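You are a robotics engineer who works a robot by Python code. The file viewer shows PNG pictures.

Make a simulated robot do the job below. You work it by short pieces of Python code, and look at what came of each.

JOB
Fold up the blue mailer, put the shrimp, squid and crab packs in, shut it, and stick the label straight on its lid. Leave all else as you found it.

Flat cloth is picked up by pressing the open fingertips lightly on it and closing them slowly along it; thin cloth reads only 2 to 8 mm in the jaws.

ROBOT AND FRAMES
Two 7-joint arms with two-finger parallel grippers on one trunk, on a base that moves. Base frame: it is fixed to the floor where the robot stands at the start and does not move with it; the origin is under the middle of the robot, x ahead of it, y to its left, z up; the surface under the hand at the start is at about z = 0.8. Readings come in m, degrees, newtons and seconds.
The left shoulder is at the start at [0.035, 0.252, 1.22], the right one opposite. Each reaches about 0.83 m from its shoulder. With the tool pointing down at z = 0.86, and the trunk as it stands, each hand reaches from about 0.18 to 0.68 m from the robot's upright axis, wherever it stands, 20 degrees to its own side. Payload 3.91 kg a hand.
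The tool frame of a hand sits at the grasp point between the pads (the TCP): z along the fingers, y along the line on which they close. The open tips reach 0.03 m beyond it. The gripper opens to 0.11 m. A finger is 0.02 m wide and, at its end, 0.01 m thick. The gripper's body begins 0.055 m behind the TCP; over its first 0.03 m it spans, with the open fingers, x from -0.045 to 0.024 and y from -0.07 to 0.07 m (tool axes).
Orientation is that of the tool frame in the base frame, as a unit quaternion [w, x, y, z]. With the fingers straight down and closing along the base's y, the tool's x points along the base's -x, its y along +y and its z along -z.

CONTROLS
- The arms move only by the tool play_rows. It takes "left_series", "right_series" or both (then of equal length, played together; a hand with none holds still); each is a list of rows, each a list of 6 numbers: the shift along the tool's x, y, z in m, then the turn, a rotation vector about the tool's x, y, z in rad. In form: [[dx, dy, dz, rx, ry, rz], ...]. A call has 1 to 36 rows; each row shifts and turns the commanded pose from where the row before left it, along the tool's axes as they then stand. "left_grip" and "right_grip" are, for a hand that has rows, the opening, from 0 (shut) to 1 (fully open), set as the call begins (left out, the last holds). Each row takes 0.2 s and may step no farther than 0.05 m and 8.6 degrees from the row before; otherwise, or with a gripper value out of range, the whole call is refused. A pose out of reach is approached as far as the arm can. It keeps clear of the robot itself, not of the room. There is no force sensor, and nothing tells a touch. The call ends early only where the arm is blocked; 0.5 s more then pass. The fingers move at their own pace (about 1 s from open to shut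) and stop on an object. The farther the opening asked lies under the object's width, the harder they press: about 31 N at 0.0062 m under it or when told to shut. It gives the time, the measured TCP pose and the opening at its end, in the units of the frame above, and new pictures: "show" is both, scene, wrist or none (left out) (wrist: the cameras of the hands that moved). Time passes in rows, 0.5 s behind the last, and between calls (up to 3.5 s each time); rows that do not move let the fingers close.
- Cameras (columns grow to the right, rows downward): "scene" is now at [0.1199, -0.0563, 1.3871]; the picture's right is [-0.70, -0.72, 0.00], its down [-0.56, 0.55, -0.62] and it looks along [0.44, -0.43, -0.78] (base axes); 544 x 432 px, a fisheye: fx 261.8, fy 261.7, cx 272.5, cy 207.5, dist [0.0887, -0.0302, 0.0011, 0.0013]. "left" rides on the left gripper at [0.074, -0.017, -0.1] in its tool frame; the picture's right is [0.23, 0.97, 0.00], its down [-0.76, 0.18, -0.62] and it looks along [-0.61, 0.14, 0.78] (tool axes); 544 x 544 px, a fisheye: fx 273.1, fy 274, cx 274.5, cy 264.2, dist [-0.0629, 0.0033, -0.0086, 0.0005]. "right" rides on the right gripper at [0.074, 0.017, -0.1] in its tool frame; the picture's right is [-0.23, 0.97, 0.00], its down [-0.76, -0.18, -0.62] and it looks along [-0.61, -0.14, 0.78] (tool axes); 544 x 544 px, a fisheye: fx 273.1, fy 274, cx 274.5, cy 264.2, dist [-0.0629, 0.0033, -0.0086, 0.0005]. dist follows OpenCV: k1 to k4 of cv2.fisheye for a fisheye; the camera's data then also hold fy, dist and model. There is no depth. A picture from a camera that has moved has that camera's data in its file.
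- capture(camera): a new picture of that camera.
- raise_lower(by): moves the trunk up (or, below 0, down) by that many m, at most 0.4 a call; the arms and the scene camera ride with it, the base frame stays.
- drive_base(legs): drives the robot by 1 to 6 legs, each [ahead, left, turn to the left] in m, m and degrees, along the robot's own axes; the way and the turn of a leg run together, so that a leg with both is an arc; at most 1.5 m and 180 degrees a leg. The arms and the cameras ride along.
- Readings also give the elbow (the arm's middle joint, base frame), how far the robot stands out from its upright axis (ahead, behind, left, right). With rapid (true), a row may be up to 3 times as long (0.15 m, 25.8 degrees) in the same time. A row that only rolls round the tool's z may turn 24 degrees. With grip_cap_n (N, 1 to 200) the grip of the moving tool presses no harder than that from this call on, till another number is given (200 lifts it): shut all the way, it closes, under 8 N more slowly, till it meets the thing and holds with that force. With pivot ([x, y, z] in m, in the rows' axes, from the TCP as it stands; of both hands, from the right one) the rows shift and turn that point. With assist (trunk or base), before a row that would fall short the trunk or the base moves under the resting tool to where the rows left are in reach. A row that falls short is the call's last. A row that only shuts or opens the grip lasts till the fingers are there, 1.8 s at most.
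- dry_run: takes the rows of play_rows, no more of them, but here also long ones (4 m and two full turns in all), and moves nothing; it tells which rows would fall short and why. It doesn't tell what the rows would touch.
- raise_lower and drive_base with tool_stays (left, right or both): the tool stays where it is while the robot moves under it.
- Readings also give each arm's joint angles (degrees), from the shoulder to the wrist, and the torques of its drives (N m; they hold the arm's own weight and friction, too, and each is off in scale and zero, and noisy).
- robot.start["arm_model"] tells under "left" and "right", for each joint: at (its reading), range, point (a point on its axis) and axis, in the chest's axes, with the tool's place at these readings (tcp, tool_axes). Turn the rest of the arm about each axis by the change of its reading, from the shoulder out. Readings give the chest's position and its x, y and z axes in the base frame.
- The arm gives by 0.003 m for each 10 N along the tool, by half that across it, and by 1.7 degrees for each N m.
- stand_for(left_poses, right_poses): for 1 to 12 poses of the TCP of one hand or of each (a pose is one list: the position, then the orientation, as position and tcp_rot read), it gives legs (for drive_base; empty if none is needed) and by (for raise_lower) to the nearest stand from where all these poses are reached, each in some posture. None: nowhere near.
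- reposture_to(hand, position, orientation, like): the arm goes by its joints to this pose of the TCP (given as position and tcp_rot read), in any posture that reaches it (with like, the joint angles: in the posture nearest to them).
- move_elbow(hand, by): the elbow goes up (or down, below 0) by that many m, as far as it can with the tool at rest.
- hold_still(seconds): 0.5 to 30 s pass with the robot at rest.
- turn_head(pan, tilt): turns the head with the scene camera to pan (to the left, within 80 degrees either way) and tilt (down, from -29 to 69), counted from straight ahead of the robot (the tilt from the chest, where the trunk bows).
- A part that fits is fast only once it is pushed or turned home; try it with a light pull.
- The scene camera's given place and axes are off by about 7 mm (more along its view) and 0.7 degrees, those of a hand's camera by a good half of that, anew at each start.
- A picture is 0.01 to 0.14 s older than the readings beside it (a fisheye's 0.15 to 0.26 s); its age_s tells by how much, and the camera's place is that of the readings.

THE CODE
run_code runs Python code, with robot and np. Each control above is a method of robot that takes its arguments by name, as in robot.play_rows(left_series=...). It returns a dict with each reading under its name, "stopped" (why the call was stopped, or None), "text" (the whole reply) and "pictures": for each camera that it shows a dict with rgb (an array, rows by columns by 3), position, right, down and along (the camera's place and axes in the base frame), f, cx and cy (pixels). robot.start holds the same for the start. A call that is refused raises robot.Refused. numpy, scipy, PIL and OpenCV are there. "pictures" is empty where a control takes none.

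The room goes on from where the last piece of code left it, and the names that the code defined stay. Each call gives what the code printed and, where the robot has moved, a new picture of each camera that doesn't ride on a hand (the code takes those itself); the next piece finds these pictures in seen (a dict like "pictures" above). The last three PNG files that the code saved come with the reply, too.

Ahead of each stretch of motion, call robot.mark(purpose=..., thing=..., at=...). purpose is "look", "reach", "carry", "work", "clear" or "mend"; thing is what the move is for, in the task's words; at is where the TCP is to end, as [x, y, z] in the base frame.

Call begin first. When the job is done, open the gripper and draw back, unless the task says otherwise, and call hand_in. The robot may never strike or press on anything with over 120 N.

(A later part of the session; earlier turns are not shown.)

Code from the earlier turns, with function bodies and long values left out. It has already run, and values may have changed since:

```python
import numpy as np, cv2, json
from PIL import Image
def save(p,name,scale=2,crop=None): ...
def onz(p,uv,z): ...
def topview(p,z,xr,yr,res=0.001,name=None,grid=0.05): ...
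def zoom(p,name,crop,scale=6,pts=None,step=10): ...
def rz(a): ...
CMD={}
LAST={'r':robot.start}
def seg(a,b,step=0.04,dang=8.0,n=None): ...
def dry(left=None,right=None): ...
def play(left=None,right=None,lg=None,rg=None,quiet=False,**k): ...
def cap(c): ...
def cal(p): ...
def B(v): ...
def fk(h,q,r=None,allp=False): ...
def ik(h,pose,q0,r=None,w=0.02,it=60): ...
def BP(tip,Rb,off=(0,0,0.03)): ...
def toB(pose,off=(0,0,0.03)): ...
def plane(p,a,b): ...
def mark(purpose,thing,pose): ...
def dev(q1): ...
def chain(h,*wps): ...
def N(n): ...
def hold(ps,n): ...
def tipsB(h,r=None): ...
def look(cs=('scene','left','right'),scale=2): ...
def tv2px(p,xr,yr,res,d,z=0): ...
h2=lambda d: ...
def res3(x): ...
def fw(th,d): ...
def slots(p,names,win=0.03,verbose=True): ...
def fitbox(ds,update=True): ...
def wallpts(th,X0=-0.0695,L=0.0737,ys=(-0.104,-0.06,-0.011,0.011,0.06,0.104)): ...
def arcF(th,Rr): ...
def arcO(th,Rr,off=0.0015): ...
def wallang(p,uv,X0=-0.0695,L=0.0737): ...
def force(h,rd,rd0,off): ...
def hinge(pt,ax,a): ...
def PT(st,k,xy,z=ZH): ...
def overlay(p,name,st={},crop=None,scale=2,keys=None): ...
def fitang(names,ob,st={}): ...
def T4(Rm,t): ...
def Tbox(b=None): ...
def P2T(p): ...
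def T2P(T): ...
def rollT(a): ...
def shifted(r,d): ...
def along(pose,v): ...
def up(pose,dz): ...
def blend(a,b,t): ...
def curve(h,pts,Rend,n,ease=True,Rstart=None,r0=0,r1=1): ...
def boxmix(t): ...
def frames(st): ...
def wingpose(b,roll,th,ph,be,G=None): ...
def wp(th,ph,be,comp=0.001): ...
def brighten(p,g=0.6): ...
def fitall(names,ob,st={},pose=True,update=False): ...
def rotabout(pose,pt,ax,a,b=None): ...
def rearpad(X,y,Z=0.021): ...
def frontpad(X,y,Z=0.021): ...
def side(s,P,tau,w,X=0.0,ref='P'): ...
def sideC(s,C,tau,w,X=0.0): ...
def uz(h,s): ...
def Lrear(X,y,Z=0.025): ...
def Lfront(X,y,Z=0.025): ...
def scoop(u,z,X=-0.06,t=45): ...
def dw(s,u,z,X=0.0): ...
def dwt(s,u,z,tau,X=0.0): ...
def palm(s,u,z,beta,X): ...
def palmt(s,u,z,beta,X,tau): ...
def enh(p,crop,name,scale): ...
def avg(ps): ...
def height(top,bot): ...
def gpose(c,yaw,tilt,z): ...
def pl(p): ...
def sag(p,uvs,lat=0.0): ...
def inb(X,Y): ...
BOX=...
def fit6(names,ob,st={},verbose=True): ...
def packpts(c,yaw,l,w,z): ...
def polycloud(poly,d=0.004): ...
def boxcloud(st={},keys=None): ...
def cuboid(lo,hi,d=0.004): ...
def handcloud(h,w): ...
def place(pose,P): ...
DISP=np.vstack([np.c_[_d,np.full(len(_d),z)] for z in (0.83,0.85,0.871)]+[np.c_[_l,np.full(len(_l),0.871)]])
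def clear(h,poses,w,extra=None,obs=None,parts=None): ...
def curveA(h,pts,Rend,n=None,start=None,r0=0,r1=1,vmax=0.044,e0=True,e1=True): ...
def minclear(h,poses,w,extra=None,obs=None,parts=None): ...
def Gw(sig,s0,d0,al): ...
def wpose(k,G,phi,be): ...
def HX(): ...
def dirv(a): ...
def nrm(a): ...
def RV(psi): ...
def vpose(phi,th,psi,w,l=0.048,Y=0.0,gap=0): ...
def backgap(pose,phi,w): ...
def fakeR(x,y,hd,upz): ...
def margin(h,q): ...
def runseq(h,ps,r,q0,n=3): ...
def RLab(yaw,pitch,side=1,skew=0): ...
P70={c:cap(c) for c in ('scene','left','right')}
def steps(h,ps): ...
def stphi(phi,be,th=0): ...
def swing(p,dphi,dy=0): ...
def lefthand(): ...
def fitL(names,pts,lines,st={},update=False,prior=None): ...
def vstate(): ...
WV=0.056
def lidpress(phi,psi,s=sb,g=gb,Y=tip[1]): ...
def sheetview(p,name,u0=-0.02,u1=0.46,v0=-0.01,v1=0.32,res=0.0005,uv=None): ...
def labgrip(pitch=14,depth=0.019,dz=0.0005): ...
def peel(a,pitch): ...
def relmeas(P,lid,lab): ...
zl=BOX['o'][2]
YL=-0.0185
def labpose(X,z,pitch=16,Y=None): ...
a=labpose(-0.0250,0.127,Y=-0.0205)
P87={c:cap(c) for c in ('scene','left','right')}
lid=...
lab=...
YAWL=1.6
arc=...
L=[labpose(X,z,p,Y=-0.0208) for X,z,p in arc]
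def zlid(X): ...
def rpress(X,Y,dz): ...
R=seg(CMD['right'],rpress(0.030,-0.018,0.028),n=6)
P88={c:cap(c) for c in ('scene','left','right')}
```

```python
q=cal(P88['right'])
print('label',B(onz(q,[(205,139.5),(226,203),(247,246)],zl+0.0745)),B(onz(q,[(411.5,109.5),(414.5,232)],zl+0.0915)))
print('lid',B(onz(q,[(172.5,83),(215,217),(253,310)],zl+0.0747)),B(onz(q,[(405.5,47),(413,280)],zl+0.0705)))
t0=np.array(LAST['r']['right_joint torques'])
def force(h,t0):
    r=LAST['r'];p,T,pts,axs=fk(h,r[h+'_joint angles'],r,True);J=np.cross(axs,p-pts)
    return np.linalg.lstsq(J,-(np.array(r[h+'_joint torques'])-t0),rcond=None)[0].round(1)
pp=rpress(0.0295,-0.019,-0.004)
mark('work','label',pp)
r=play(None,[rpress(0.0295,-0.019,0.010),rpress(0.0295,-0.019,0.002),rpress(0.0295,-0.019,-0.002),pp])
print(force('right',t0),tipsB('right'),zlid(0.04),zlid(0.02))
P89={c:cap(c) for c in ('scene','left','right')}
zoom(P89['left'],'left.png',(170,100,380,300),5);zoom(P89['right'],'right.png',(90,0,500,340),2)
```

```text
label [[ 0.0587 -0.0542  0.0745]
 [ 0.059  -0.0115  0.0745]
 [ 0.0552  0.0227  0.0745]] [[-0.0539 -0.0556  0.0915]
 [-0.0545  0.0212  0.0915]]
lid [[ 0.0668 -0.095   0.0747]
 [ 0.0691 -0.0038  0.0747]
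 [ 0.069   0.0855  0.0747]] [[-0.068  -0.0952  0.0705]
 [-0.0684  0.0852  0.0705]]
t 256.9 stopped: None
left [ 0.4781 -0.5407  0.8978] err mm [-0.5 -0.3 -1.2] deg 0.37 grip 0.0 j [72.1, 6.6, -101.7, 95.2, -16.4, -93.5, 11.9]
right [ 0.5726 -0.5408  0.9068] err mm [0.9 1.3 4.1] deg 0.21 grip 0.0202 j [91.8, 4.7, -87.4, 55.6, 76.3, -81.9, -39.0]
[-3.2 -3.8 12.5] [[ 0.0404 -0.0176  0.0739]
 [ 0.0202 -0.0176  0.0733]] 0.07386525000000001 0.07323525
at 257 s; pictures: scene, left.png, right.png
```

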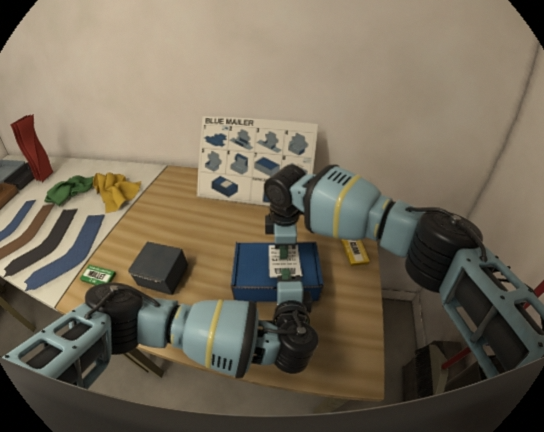

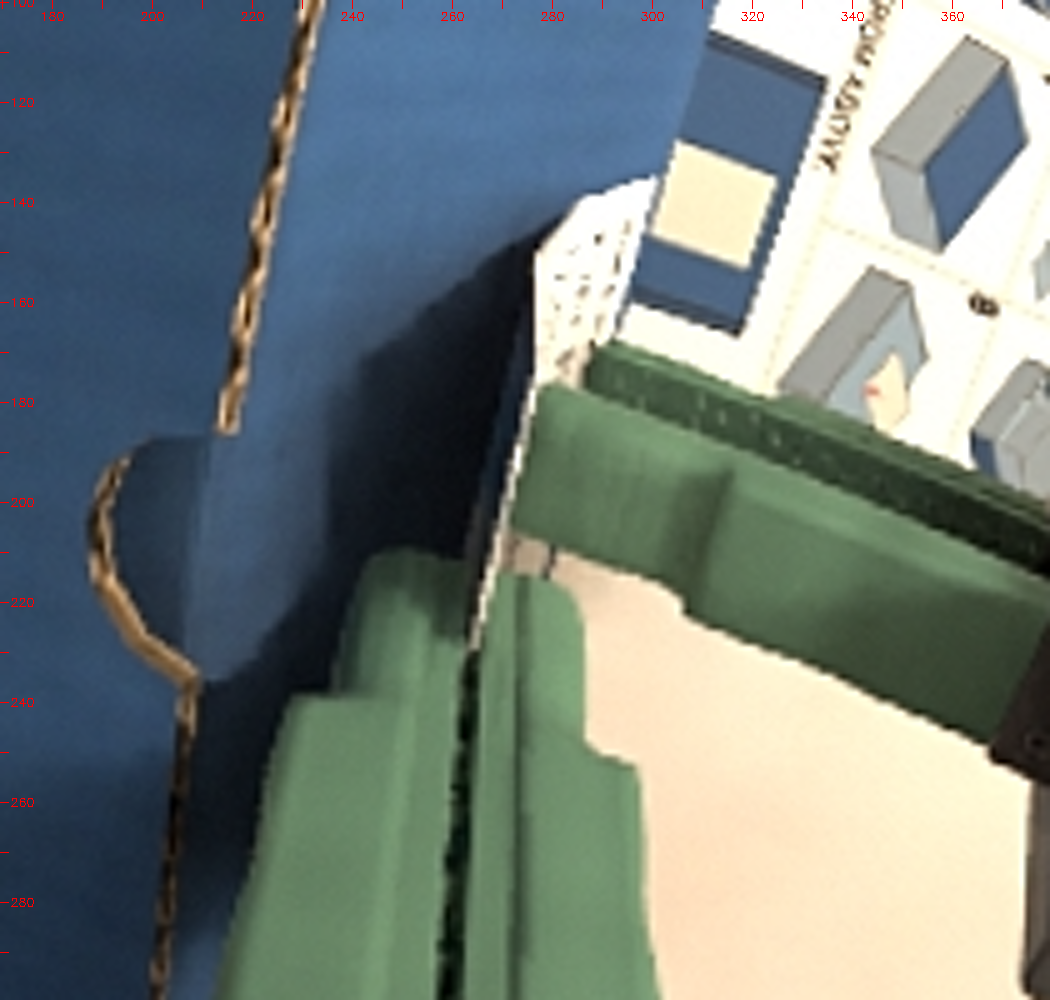

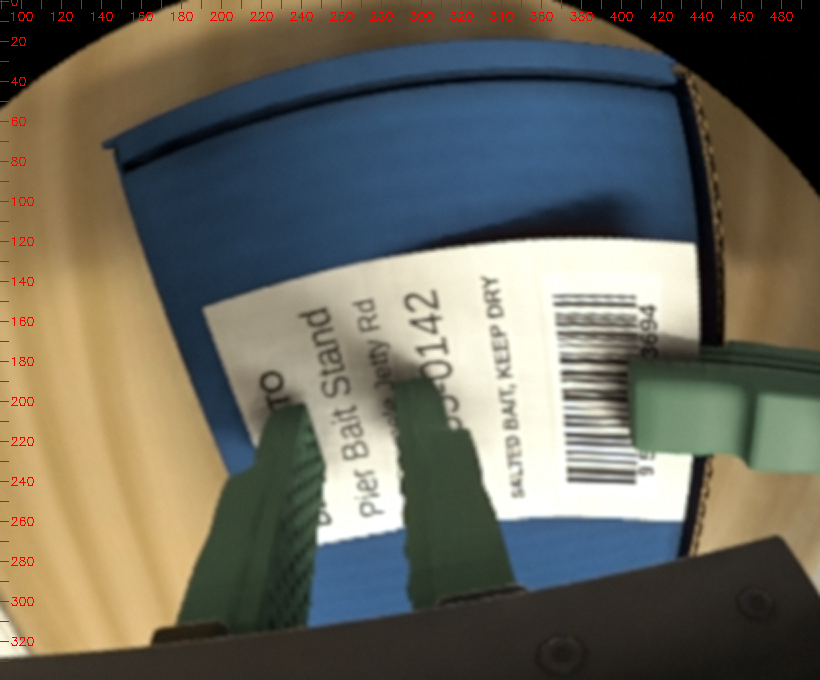

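```python
a=labpose(-0.0370,0.0910,18,Y=-0.0208)
b=labpose(-0.075,0.094,18,Y=-0.0208)
endL=BP((-0.13,0.12,0.16),RLab(-15,25,-1))
L=seg(a,b,n=3)+curveA('left',[b[0]+rz(BOX['yaw'])@np.array([-0.04,0,0.008]),endL[0]],endL[1],start=b,e0=False,vmax=0.04)
d=dry([a]+L)
mark('clear','label',endL)
r=play([a],None,lg=0.075,quiet=True);print(r['left_grip_width'])
r=play(L[:3],None)
P90={c:cap(c) for c in ('scene','left','right')}
zoom(P90['left'],'left.png',(170,60,380,300),4);zoom(P90['right'],'right.png',(90,0,544,340),2)
```

```text
every row is in reach
0.0082
t 259.1 stopped: None
left [ 0.4385 -0.54    0.9069] err mm [-1.1 -1.4  0.4] deg 0.4 grip 0.0082 j [71.1, 6.3, -103.7, 101.6, -18.1, -100.7, 11.7]
right [ 0.5715 -0.5412  0.9071] err mm [-0.2  0.9  4.4] deg 0.26 grip 0.0202 j [92.6, 4.7, -89.1, 55.6, 77.7, -81.1, -38.7]
at 259 s; pictures: scene, left.png, right.png
```

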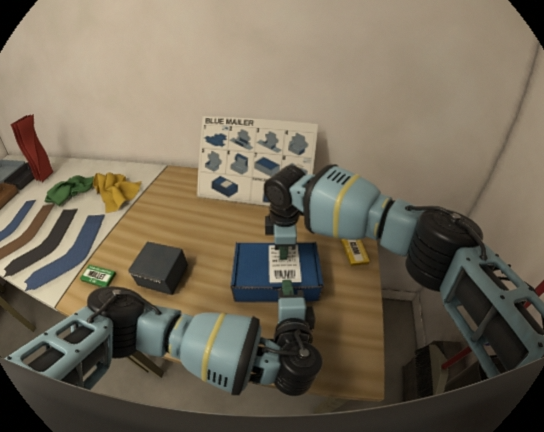

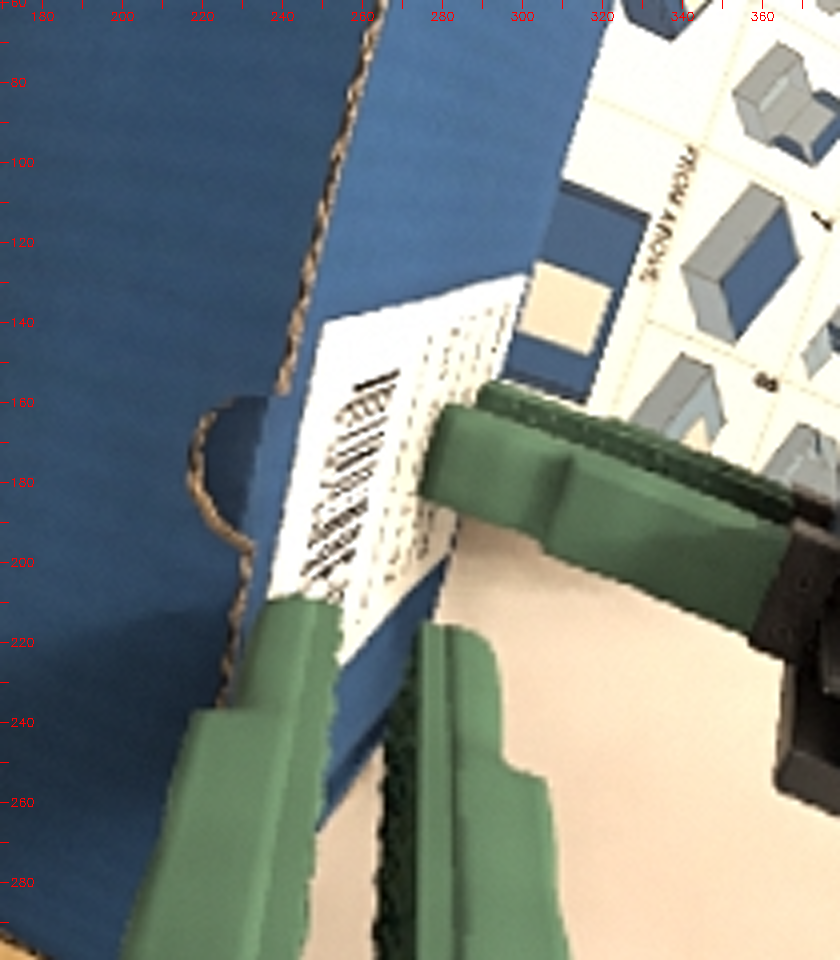

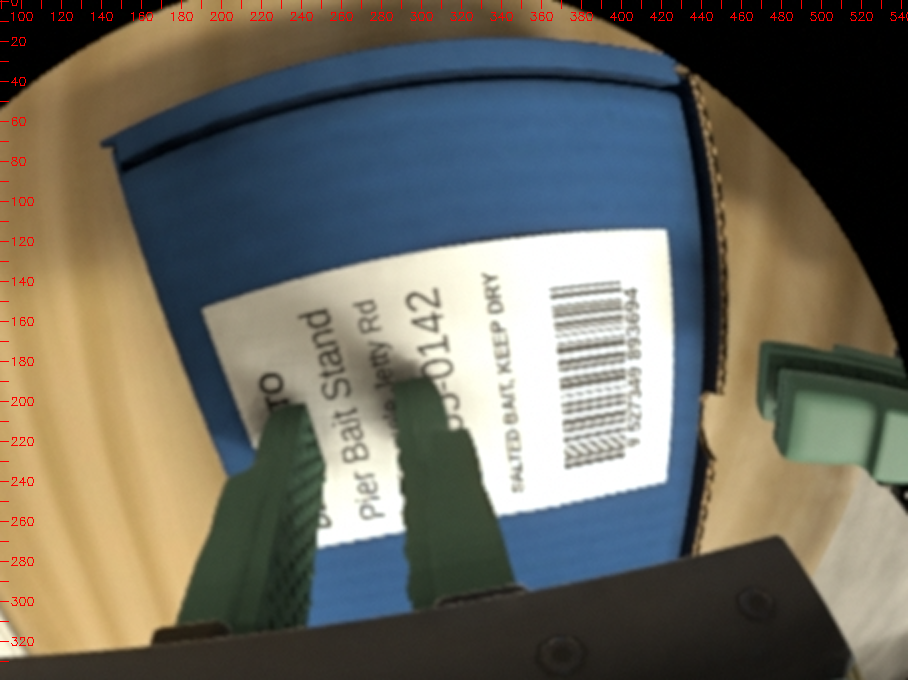

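```python
endL=BP((-0.14,0.19,0.18),RLab(-20,28,-1))
c=CMD['left']
L=curveA('left',[c[0]+rz(BOX['yaw'])@np.array([-0.045,0,0.02]),endL[0]],endL[1],vmax=0.044)
d=dry(L)
assert 'every row' in d['text']
mark('clear','label',endL)
r=play(L[:2],None,quiet=True) if False else None
r=play(L,None,lg=0.3)
def rock(X,Y,dz,dpsi): return BP((X,Y,zlid(X)+dz),RV(1.8+dpsi))
def dab(X,Y,dz):
    c=CMD['right'];a=up(c,0.013);b=rock(X,Y,0.008,2)
    n=max(1,int(np.ceil(np.linalg.norm(a[0]-b[0])/0.035)))
    R=[a]+seg(a,b,n=n)+[rock(X,Y,0.0,2),rock(X,Y,dz,2),rock(X,Y,dz,2),rock(X,Y,dz,-2)]
    mark('work','label',R[-1]);r=play(None,R,quiet=True)
    print('force',force('right',t0),'tips',tipsB('right').round(4).tolist(),round(zlid(X),4),r['stopped'])
dab(-0.029,0.003,-0.005)
P91={c:cap(c) for c in ('scene','left','right')}
zoom(P91['right'],'right.png',(40,0,500,340),2)
```

```text
left hand would fall short: row 6, 7 (row 6: joint 4 at its end (1 is at the shoulder); short by 0.033 m and 3.0 degrees; the last pose is in reach with the trunk moved by -0.4 m; with assist the robot looks for a place from which the rows are in reach)
Traceback (most recent call last):
  File "code171", line 6, in <module>
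    assert 'every row' in d['text']
           ^^^^^^^^^^^^^^^^^^^^^^^^
AssertionError
at 259 s; pictures: scene
```

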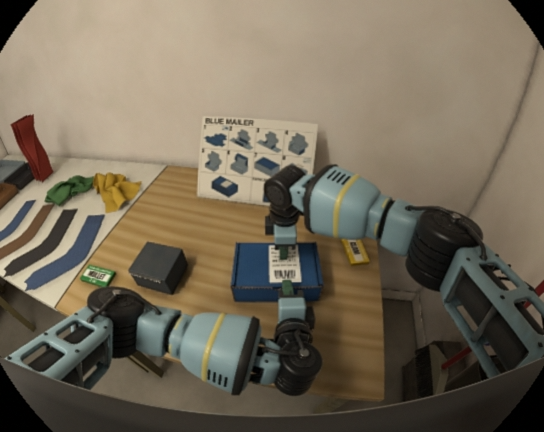

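```python
endL=BP((-0.095,0.18,0.15),RLab(-15,25,-1))
c=CMD['left']
L=curveA('left',[c[0]+rz(BOX['yaw'])@np.array([-0.03,0.02,0.025]),endL[0]],endL[1],vmax=0.044)
o={**boxcloud(keys=['F','Lid','sL','oL']),'disp':DISP,'R':np.vstack([place(CMD['right'],v) for v in handcloud('right',0.02).values()])}
mc=minclear('left',L,0.033,obs=o);print(mc)
d=dry(L)
assert 'every row' in d['text']
mark('clear','label',endL)
r=play(L,None,lg=0.3)
def rock(X,Y,dz,dpsi): return BP((X,Y,zlid(X)+dz),RV(1.8+dpsi))
def dab(X,Y,dz):
    c=CMD['right'];a=up(c,0.013);b=rock(X,Y,0.008,2)
    n=max(1,int(np.ceil(np.linalg.norm(a[0]-b[0])/0.035)))
    R=[a]+seg(a,b,n=n)+[rock(X,Y,0.0,2),rock(X,Y,dz,2),rock(X,Y,dz,2),rock(X,Y,dz,-2)]
    mark('work','label',R[-1]);r=play(None,R,quiet=True)
    print('force',force('right',t0),'tips',tipsB('right').round(4).tolist(),round(zlid(X),4),r['stopped'])
dab(-0.029,0.002,-0.005)
P91={c:cap(c) for c in ('scene','left','right')}
zoom(P91['right'],'right.png',(40,0,500,340),2);save(P91['left'],'left.png',2)
```

```text
[(23, 'f-', 'F'), (36, 'f-', 'F'), (44, 'f-', 'F'), (50, 'f-', 'oL'), (61, 'f-', 'oL'), (80, 'f-', 'oL'), (92, 'f-', 'oL')]
every row is in reach
t 261.0 stopped: None
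left [ 0.43   -0.3298  0.9668] err mm [-1.6 -0.4  0.9] deg 0.39 grip 0.0331 j [85.2, 55.8, -109.1, 137.7, -13.7, -69.4, 6.7]
right [ 0.5716 -0.5412  0.9071] err mm [-0.1  0.9  4.4] deg 0.26 grip 0.0202 j [92.4, 4.6, -89.1, 55.3, 77.7, -80.9, -38.9]
force [-1.  -3.8 12.3] tips [[-0.0185, 0.0019, 0.072], [-0.0384, 0.0019, 0.0718]] 0.0717 None
at 263 s; pictures: scene, right.png, left.png
```

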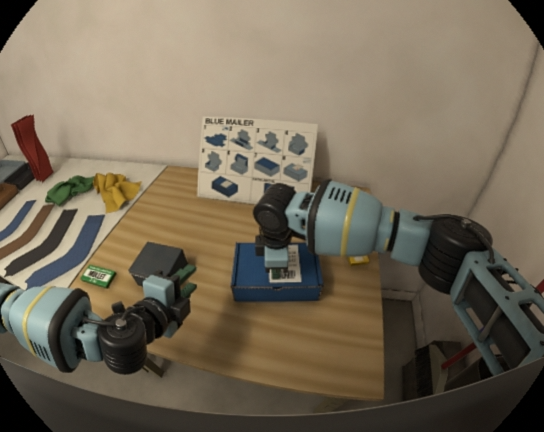

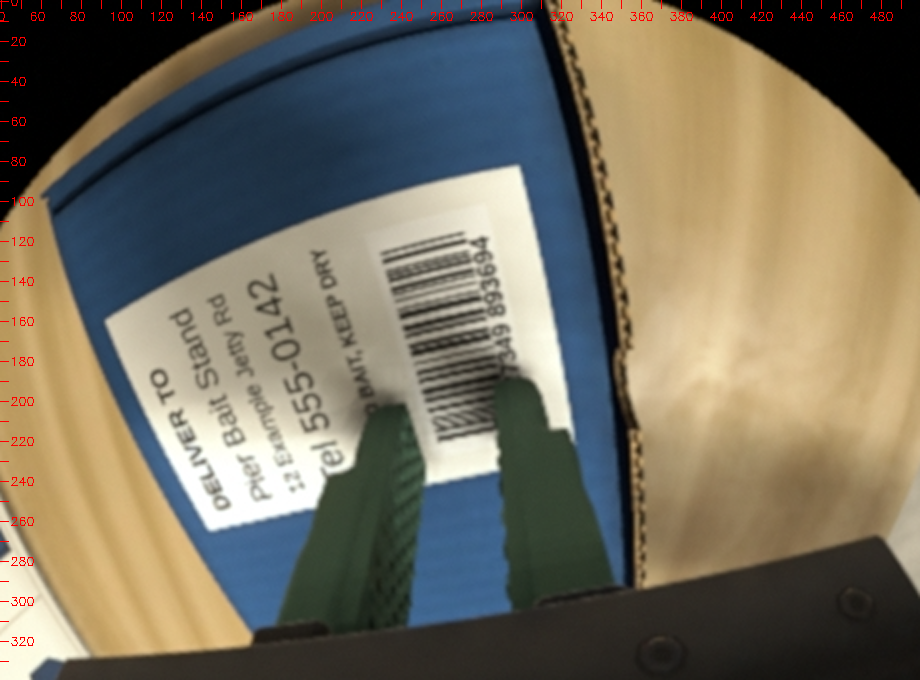

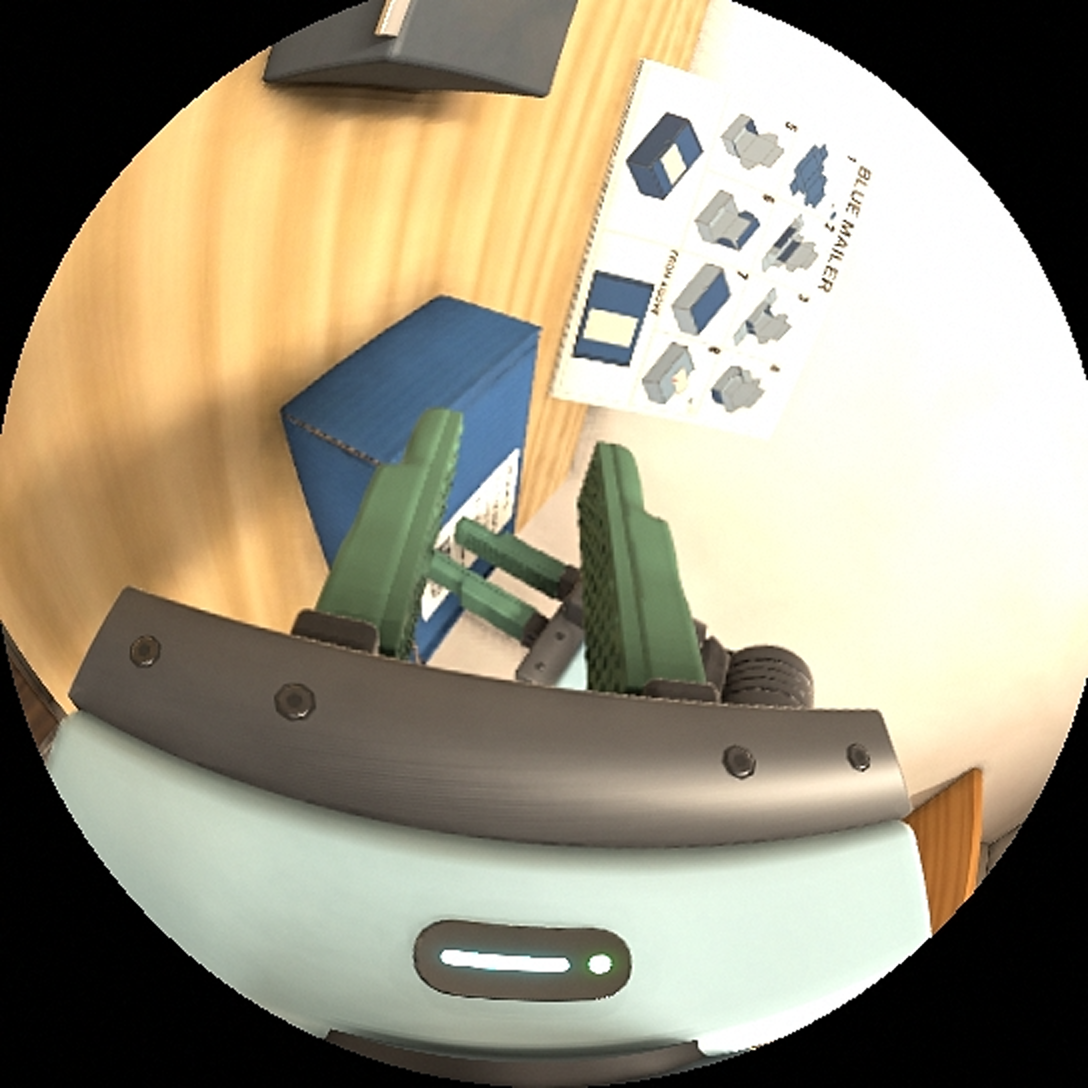

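```python
dab(-0.029,-0.040,-0.005)
dab(0.029,-0.040,-0.0045)
dab(0.029,0.002,-0.0045)
P92={c:cap(c) for c in ('right',)}
zoom(P92['right'],'right.png',(90,0,500,340),2)
endR=BP((-0.03,-0.19,0.21),RV(8))
c=CMD['right']
R=[up(c,0.014)];R+=curveA('right',[up(c,0.08)[0],endR[0]+np.array([0,0.06,0]),endR[0]],endR[1],start=R[0],e0=False)
d=dry(None,R)
```

```text
force [-0.3 -2.6 13.6] tips [[-0.0183, -0.0379, 0.072], [-0.0387, -0.0379, 0.072]] 0.0717 None
force [ 0.3 -1.5 10.3] tips [[0.041, -0.0399, 0.0738], [0.0206, -0.0399, 0.0736]] 0.0735 None
force [-1.3 -2.7 10.9] tips [[0.0399, 0.0041, 0.0735], [0.0201, 0.004, 0.0735]] 0.0735 None
every row is in reach
at 268 s; pictures: scene, right.png
```

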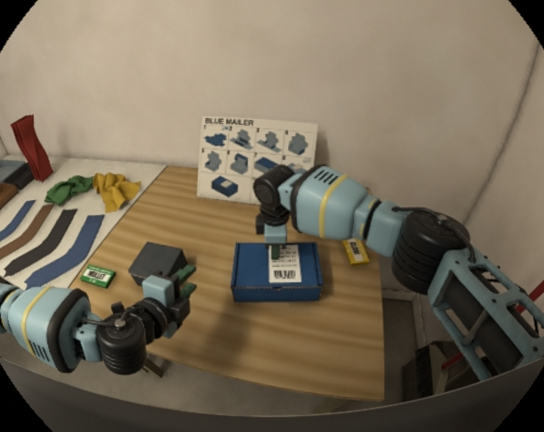

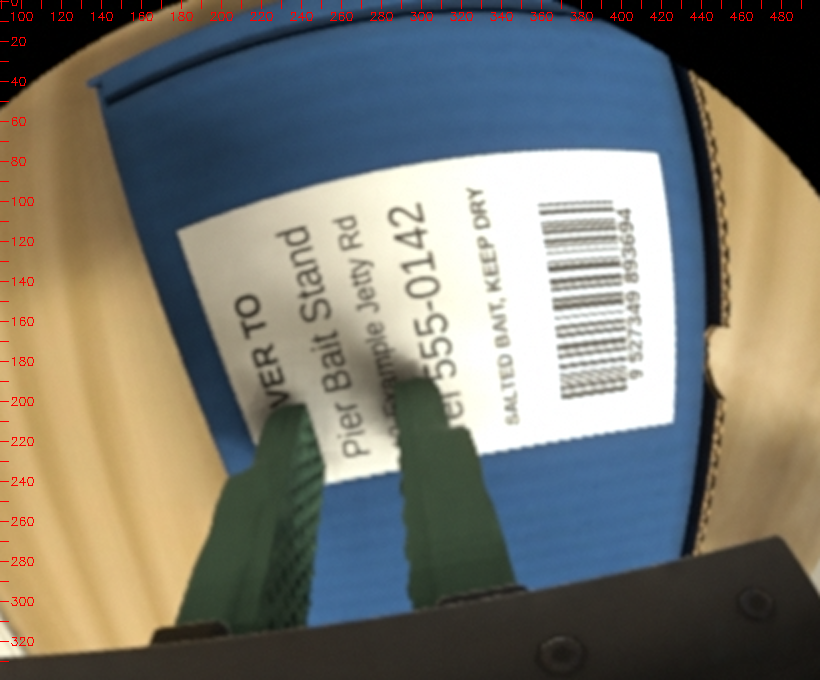

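```python
mark('clear','label',endR)
r=play(None,R[:3])
P93={c:cap(c) for c in ('scene','left','right')}
zoom(P93['right'],'right.png',(150,0,480,330),3);zoom(brighten(P93['scene'],0.8),'scene.png',(215,215,340,315),8);zoom(P93['left'],'left.png',(130,130,300,350),4)
```

```text
t 268.9 stopped: None
left [ 0.4309 -0.3299  0.9656] err mm [-0.7 -0.5 -0.3] deg 0.28 grip 0.0331 j [85.4, 55.8, -108.9, 138.0, -13.6, -69.7, 6.6]
right [ 0.5538 -0.5606  0.982 ] err mm [ 1.  -0.3  0.6] deg 0.17 grip 0.0198 j [98.3, 12.6, -85.9, 70.7, 79.9, -88.3, -32.5]
at 269 s; pictures: scene, right.png, scene.png, left.png
```

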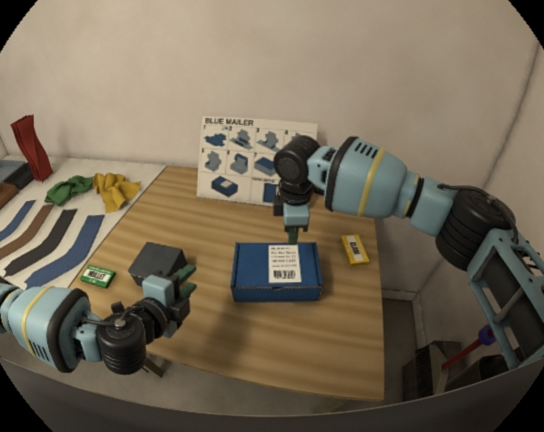

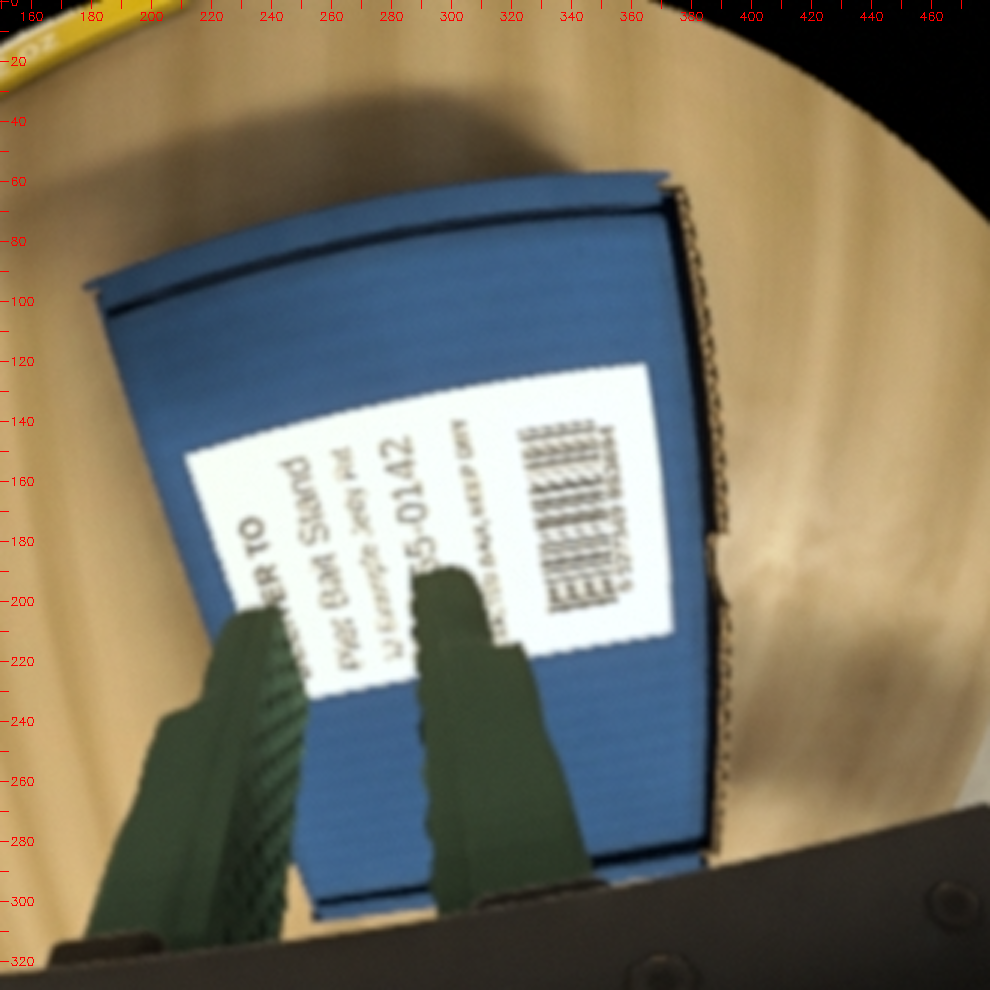

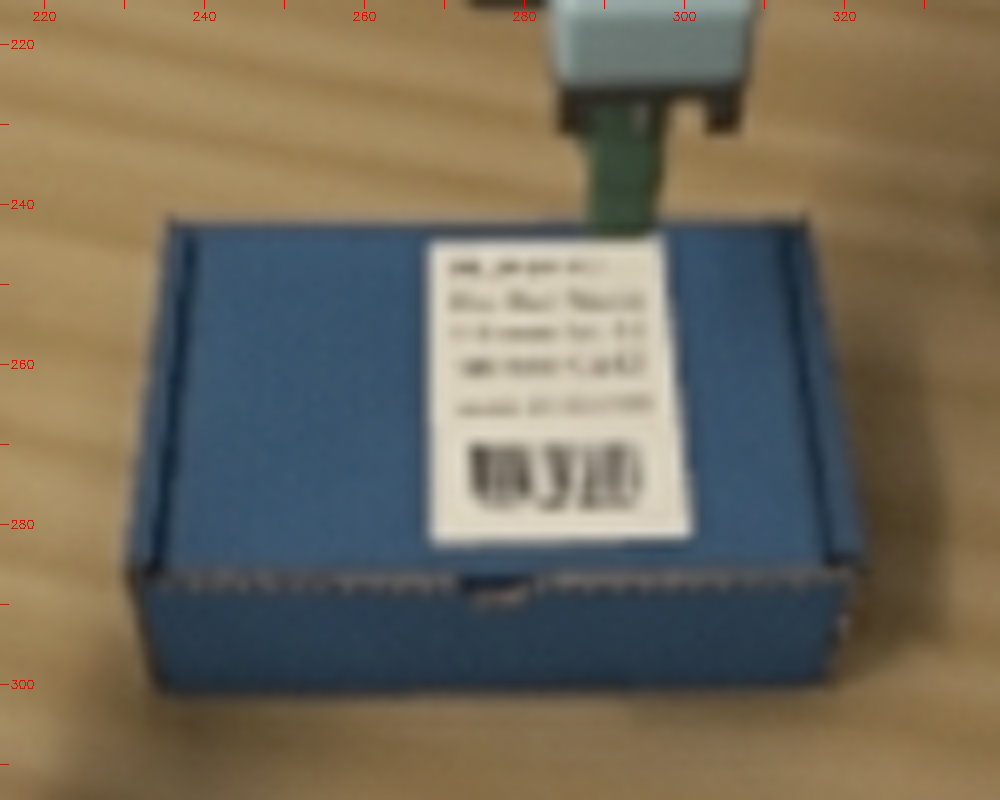

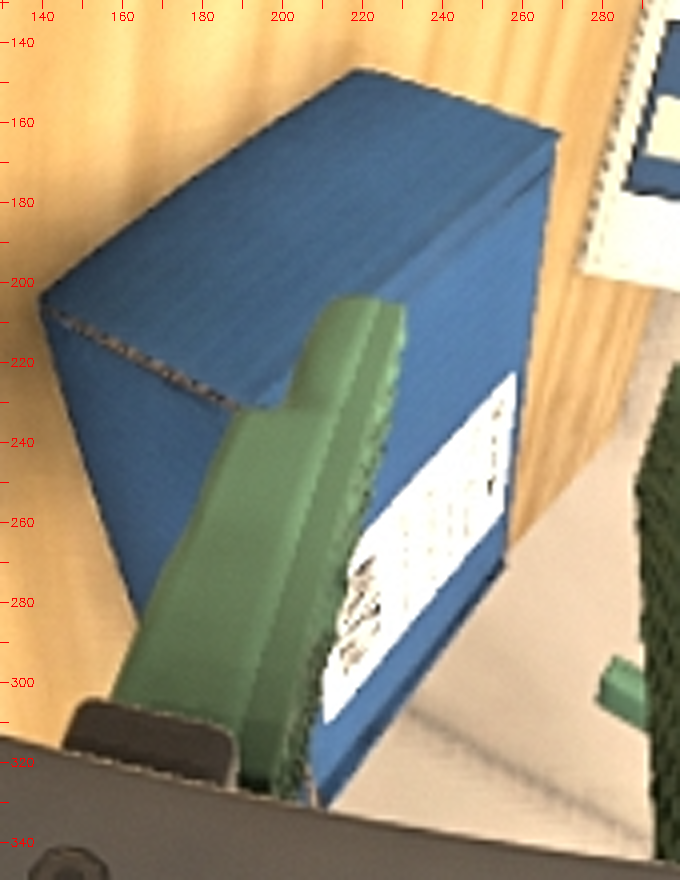

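```python
q=cal(P93['right'])
def onlid(uv):
    z=0.073
    for i in range(4): p=B(onz(q,[uv],zl+z))[0];z=zlid(p[0])
    return p
lb={k:onlid(v) for k,v in {'fR':(211.3,151.7),'nR':(364.8,121),'nL':(373.5,210.3),'L2':(254,232.5)}.items()}
ld={k:onlid(v) for k,v in {'bR':(186,106),'fR':(371,71),'fL':(384,279),'bL':(255,299)}.items()}
hd=lambda a,b:round(float(np.degrees(np.arctan2((b-a)[1],(b-a)[0]))),2)
print(lb,ld);print('label sides',hd(lb['nR'],lb['fR']),hd(lb['nL'],lb['L2']),'near edge',hd(lb['nR'],lb['nL']),'| lid sides',hd(ld['fR'],ld['bR']),hd(ld['fL'],ld['bL']),'front',hd(ld['fR'],ld['fL']))
n=len(R[3:]);c=CMD['left'];Lz=seg(c,(c[0]+np.array([0.01,0.03,0.03]),c[1]),n=n)
d=dry(Lz,R[3:])
mark('clear','mailer',endR)
r=play(Lz if 'every row' in d['text'] else [c]*n,R[3:],lg=1.0,rg=1.0,grip_cap_n=200)
P94={c:cap(c) for c in ('scene','left','right')}
a=np.asarray(P70['scene']['rgb']);b=np.asarray(P94['scene']['rgb'])
Image.fromarray(np.vstack([a[100:340,0:400],b[100:340,0:400]]).astype(np.uint8)).resize((1000,1200),Image.BICUBIC).save('cmp.png');save(P94['right'],'right.png',2)
```

```text
{'fR': array([ 0.0569, -0.0596,  0.0744]), 'nR': array([-0.0599, -0.0608,  0.0707]), 'nL': array([-0.0602,  0.0169,  0.0707]), 'L2': array([0.0441, 0.0181, 0.074 ])} {'bR': array([ 0.0647, -0.1015,  0.0746]), 'fR': array([-0.0719, -0.1011,  0.0703]), 'fL': array([-0.0714,  0.0991,  0.0704]), 'bL': array([0.0648, 0.0962, 0.0746])}
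label sides 0.58 0.67 near edge 90.2 | lid sides -0.16 -1.18 front 89.88
every row is in reach
t 270.4 stopped: None
left [ 0.442  -0.2979  0.9962] err mm [0.4 1.5 0.3] deg 0.14 grip 0.1097 j [89.9, 63.3, -107.3, 140.2, -8.2, -63.6, 3.5]
right [ 0.5016 -0.7104  1.0446] err mm [ 0.5 -0.4  1.7] deg 0.34 grip 0.1101 j [102.5, 41.3, -83.3, 100.1, 81.5, -90.2, -32.2]
at 270 s; pictures: scene, cmp.png, right.png
```

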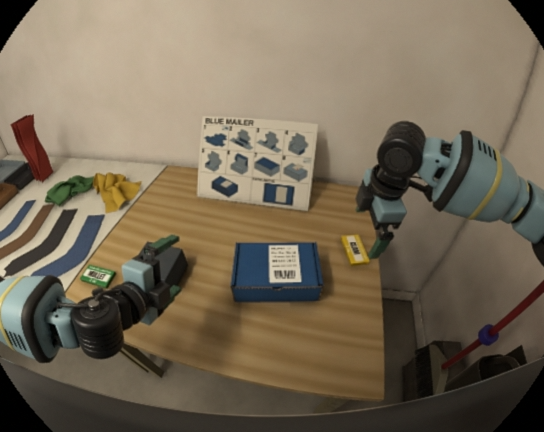

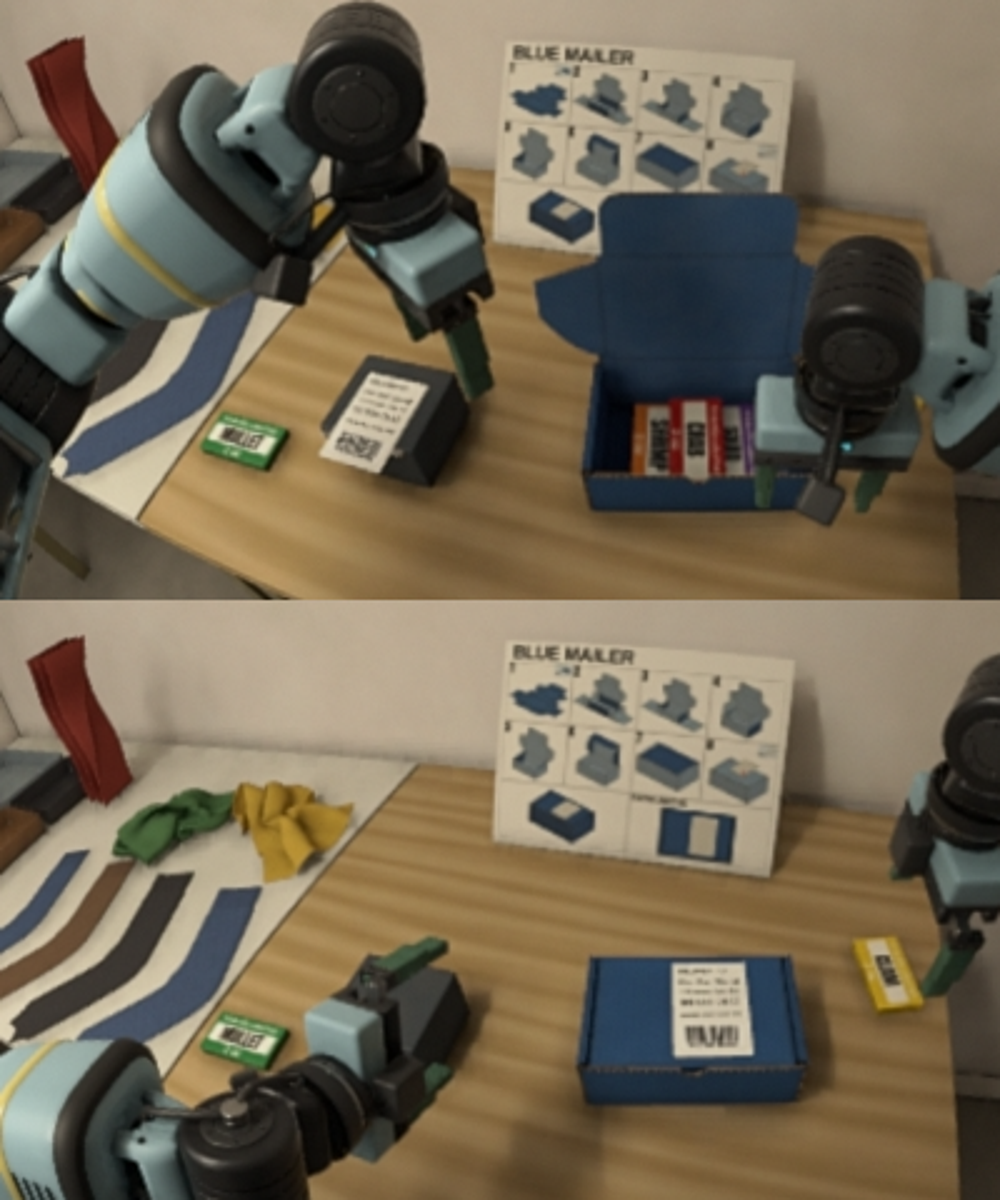

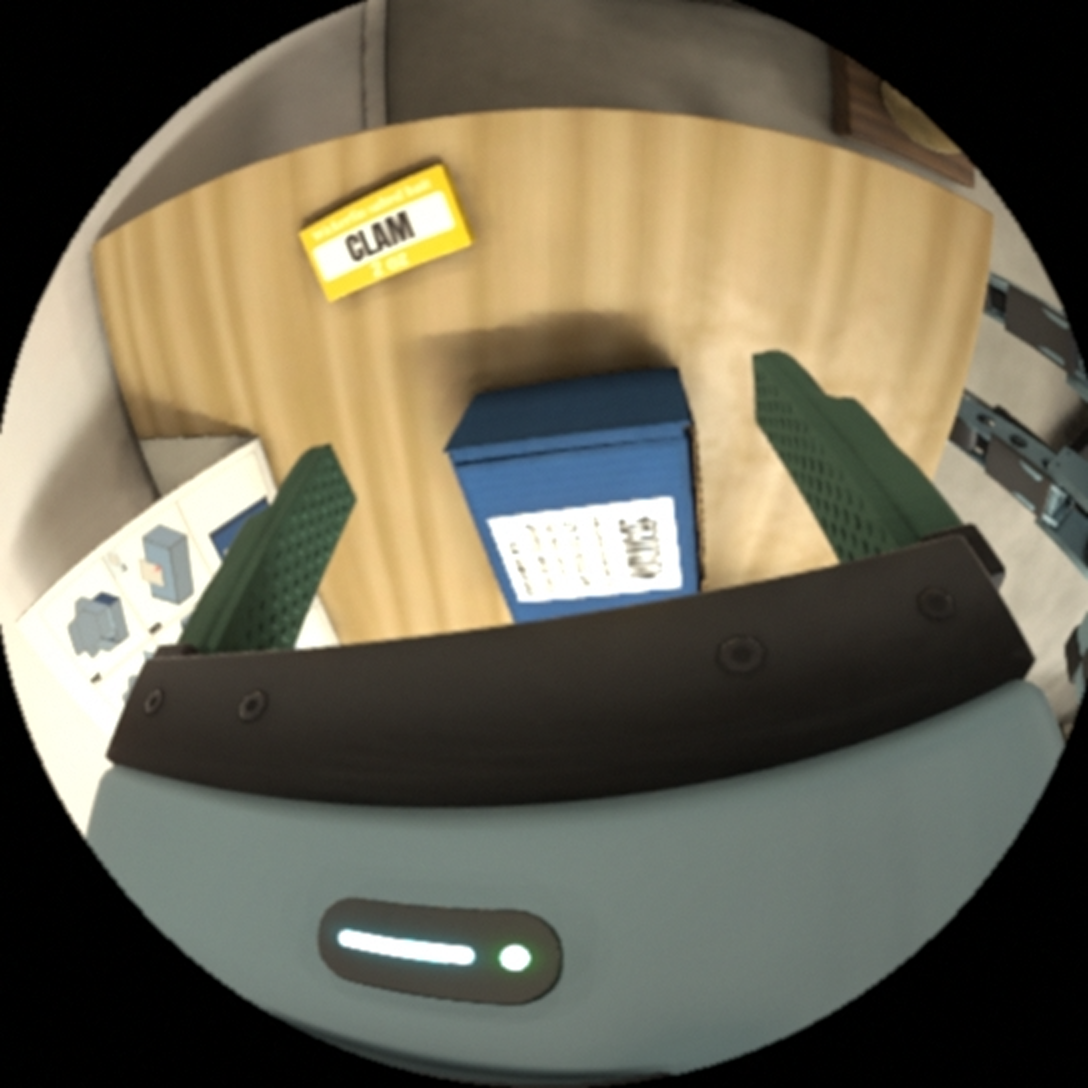

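```python
p0=dict(robot.start['pictures']['scene']);p0['cam']='scene'
a=topview(cal(p0),0.815,(0.25,1.0),(-0.95,0.15),res=0.00125,grid=0.1);b=topview(cal(cap('scene')),0.815,(0.25,1.0),(-0.95,0.15),res=0.00125,grid=0.1)
Image.fromarray(np.vstack([a,b])).save('cmp.png')
```

```text
at 270 s; pictures: cmp.png
```

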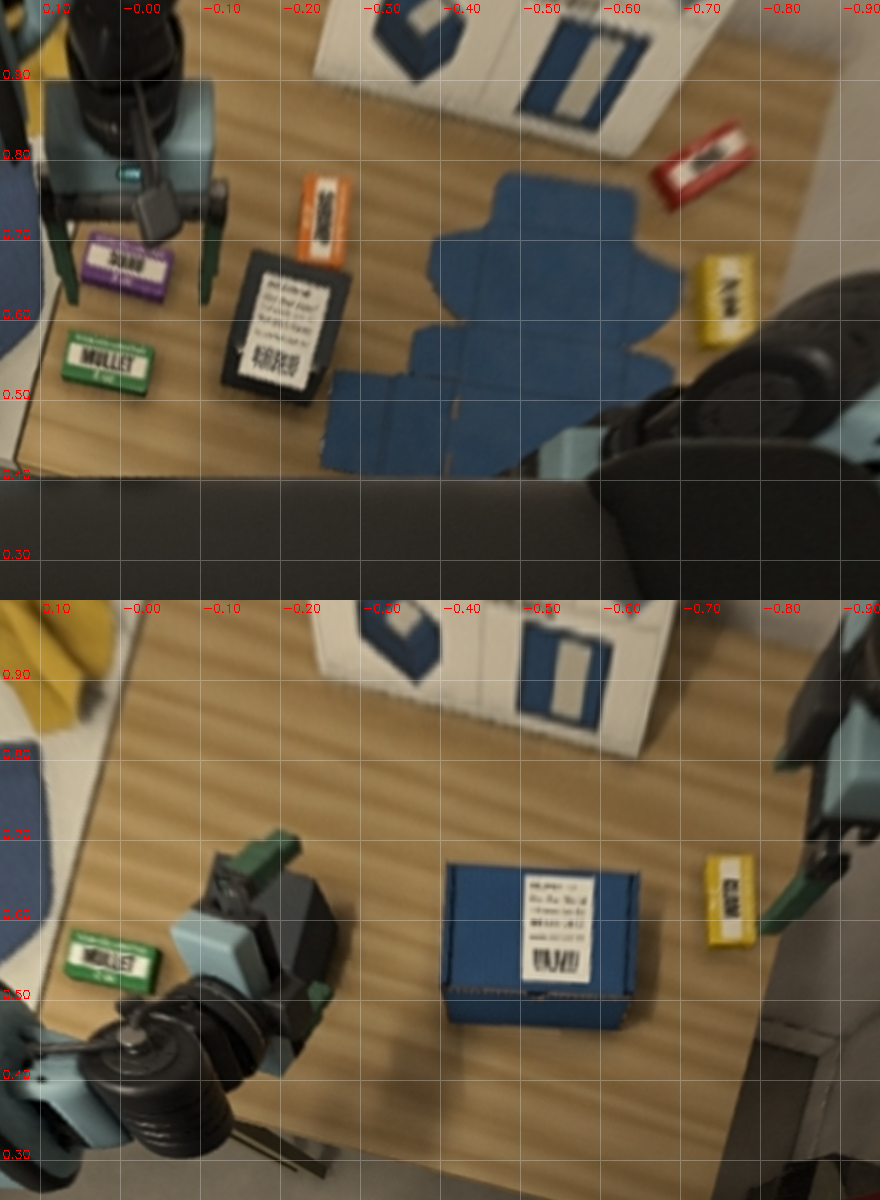

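Request:
hand_in()

```text
Handed in.
```

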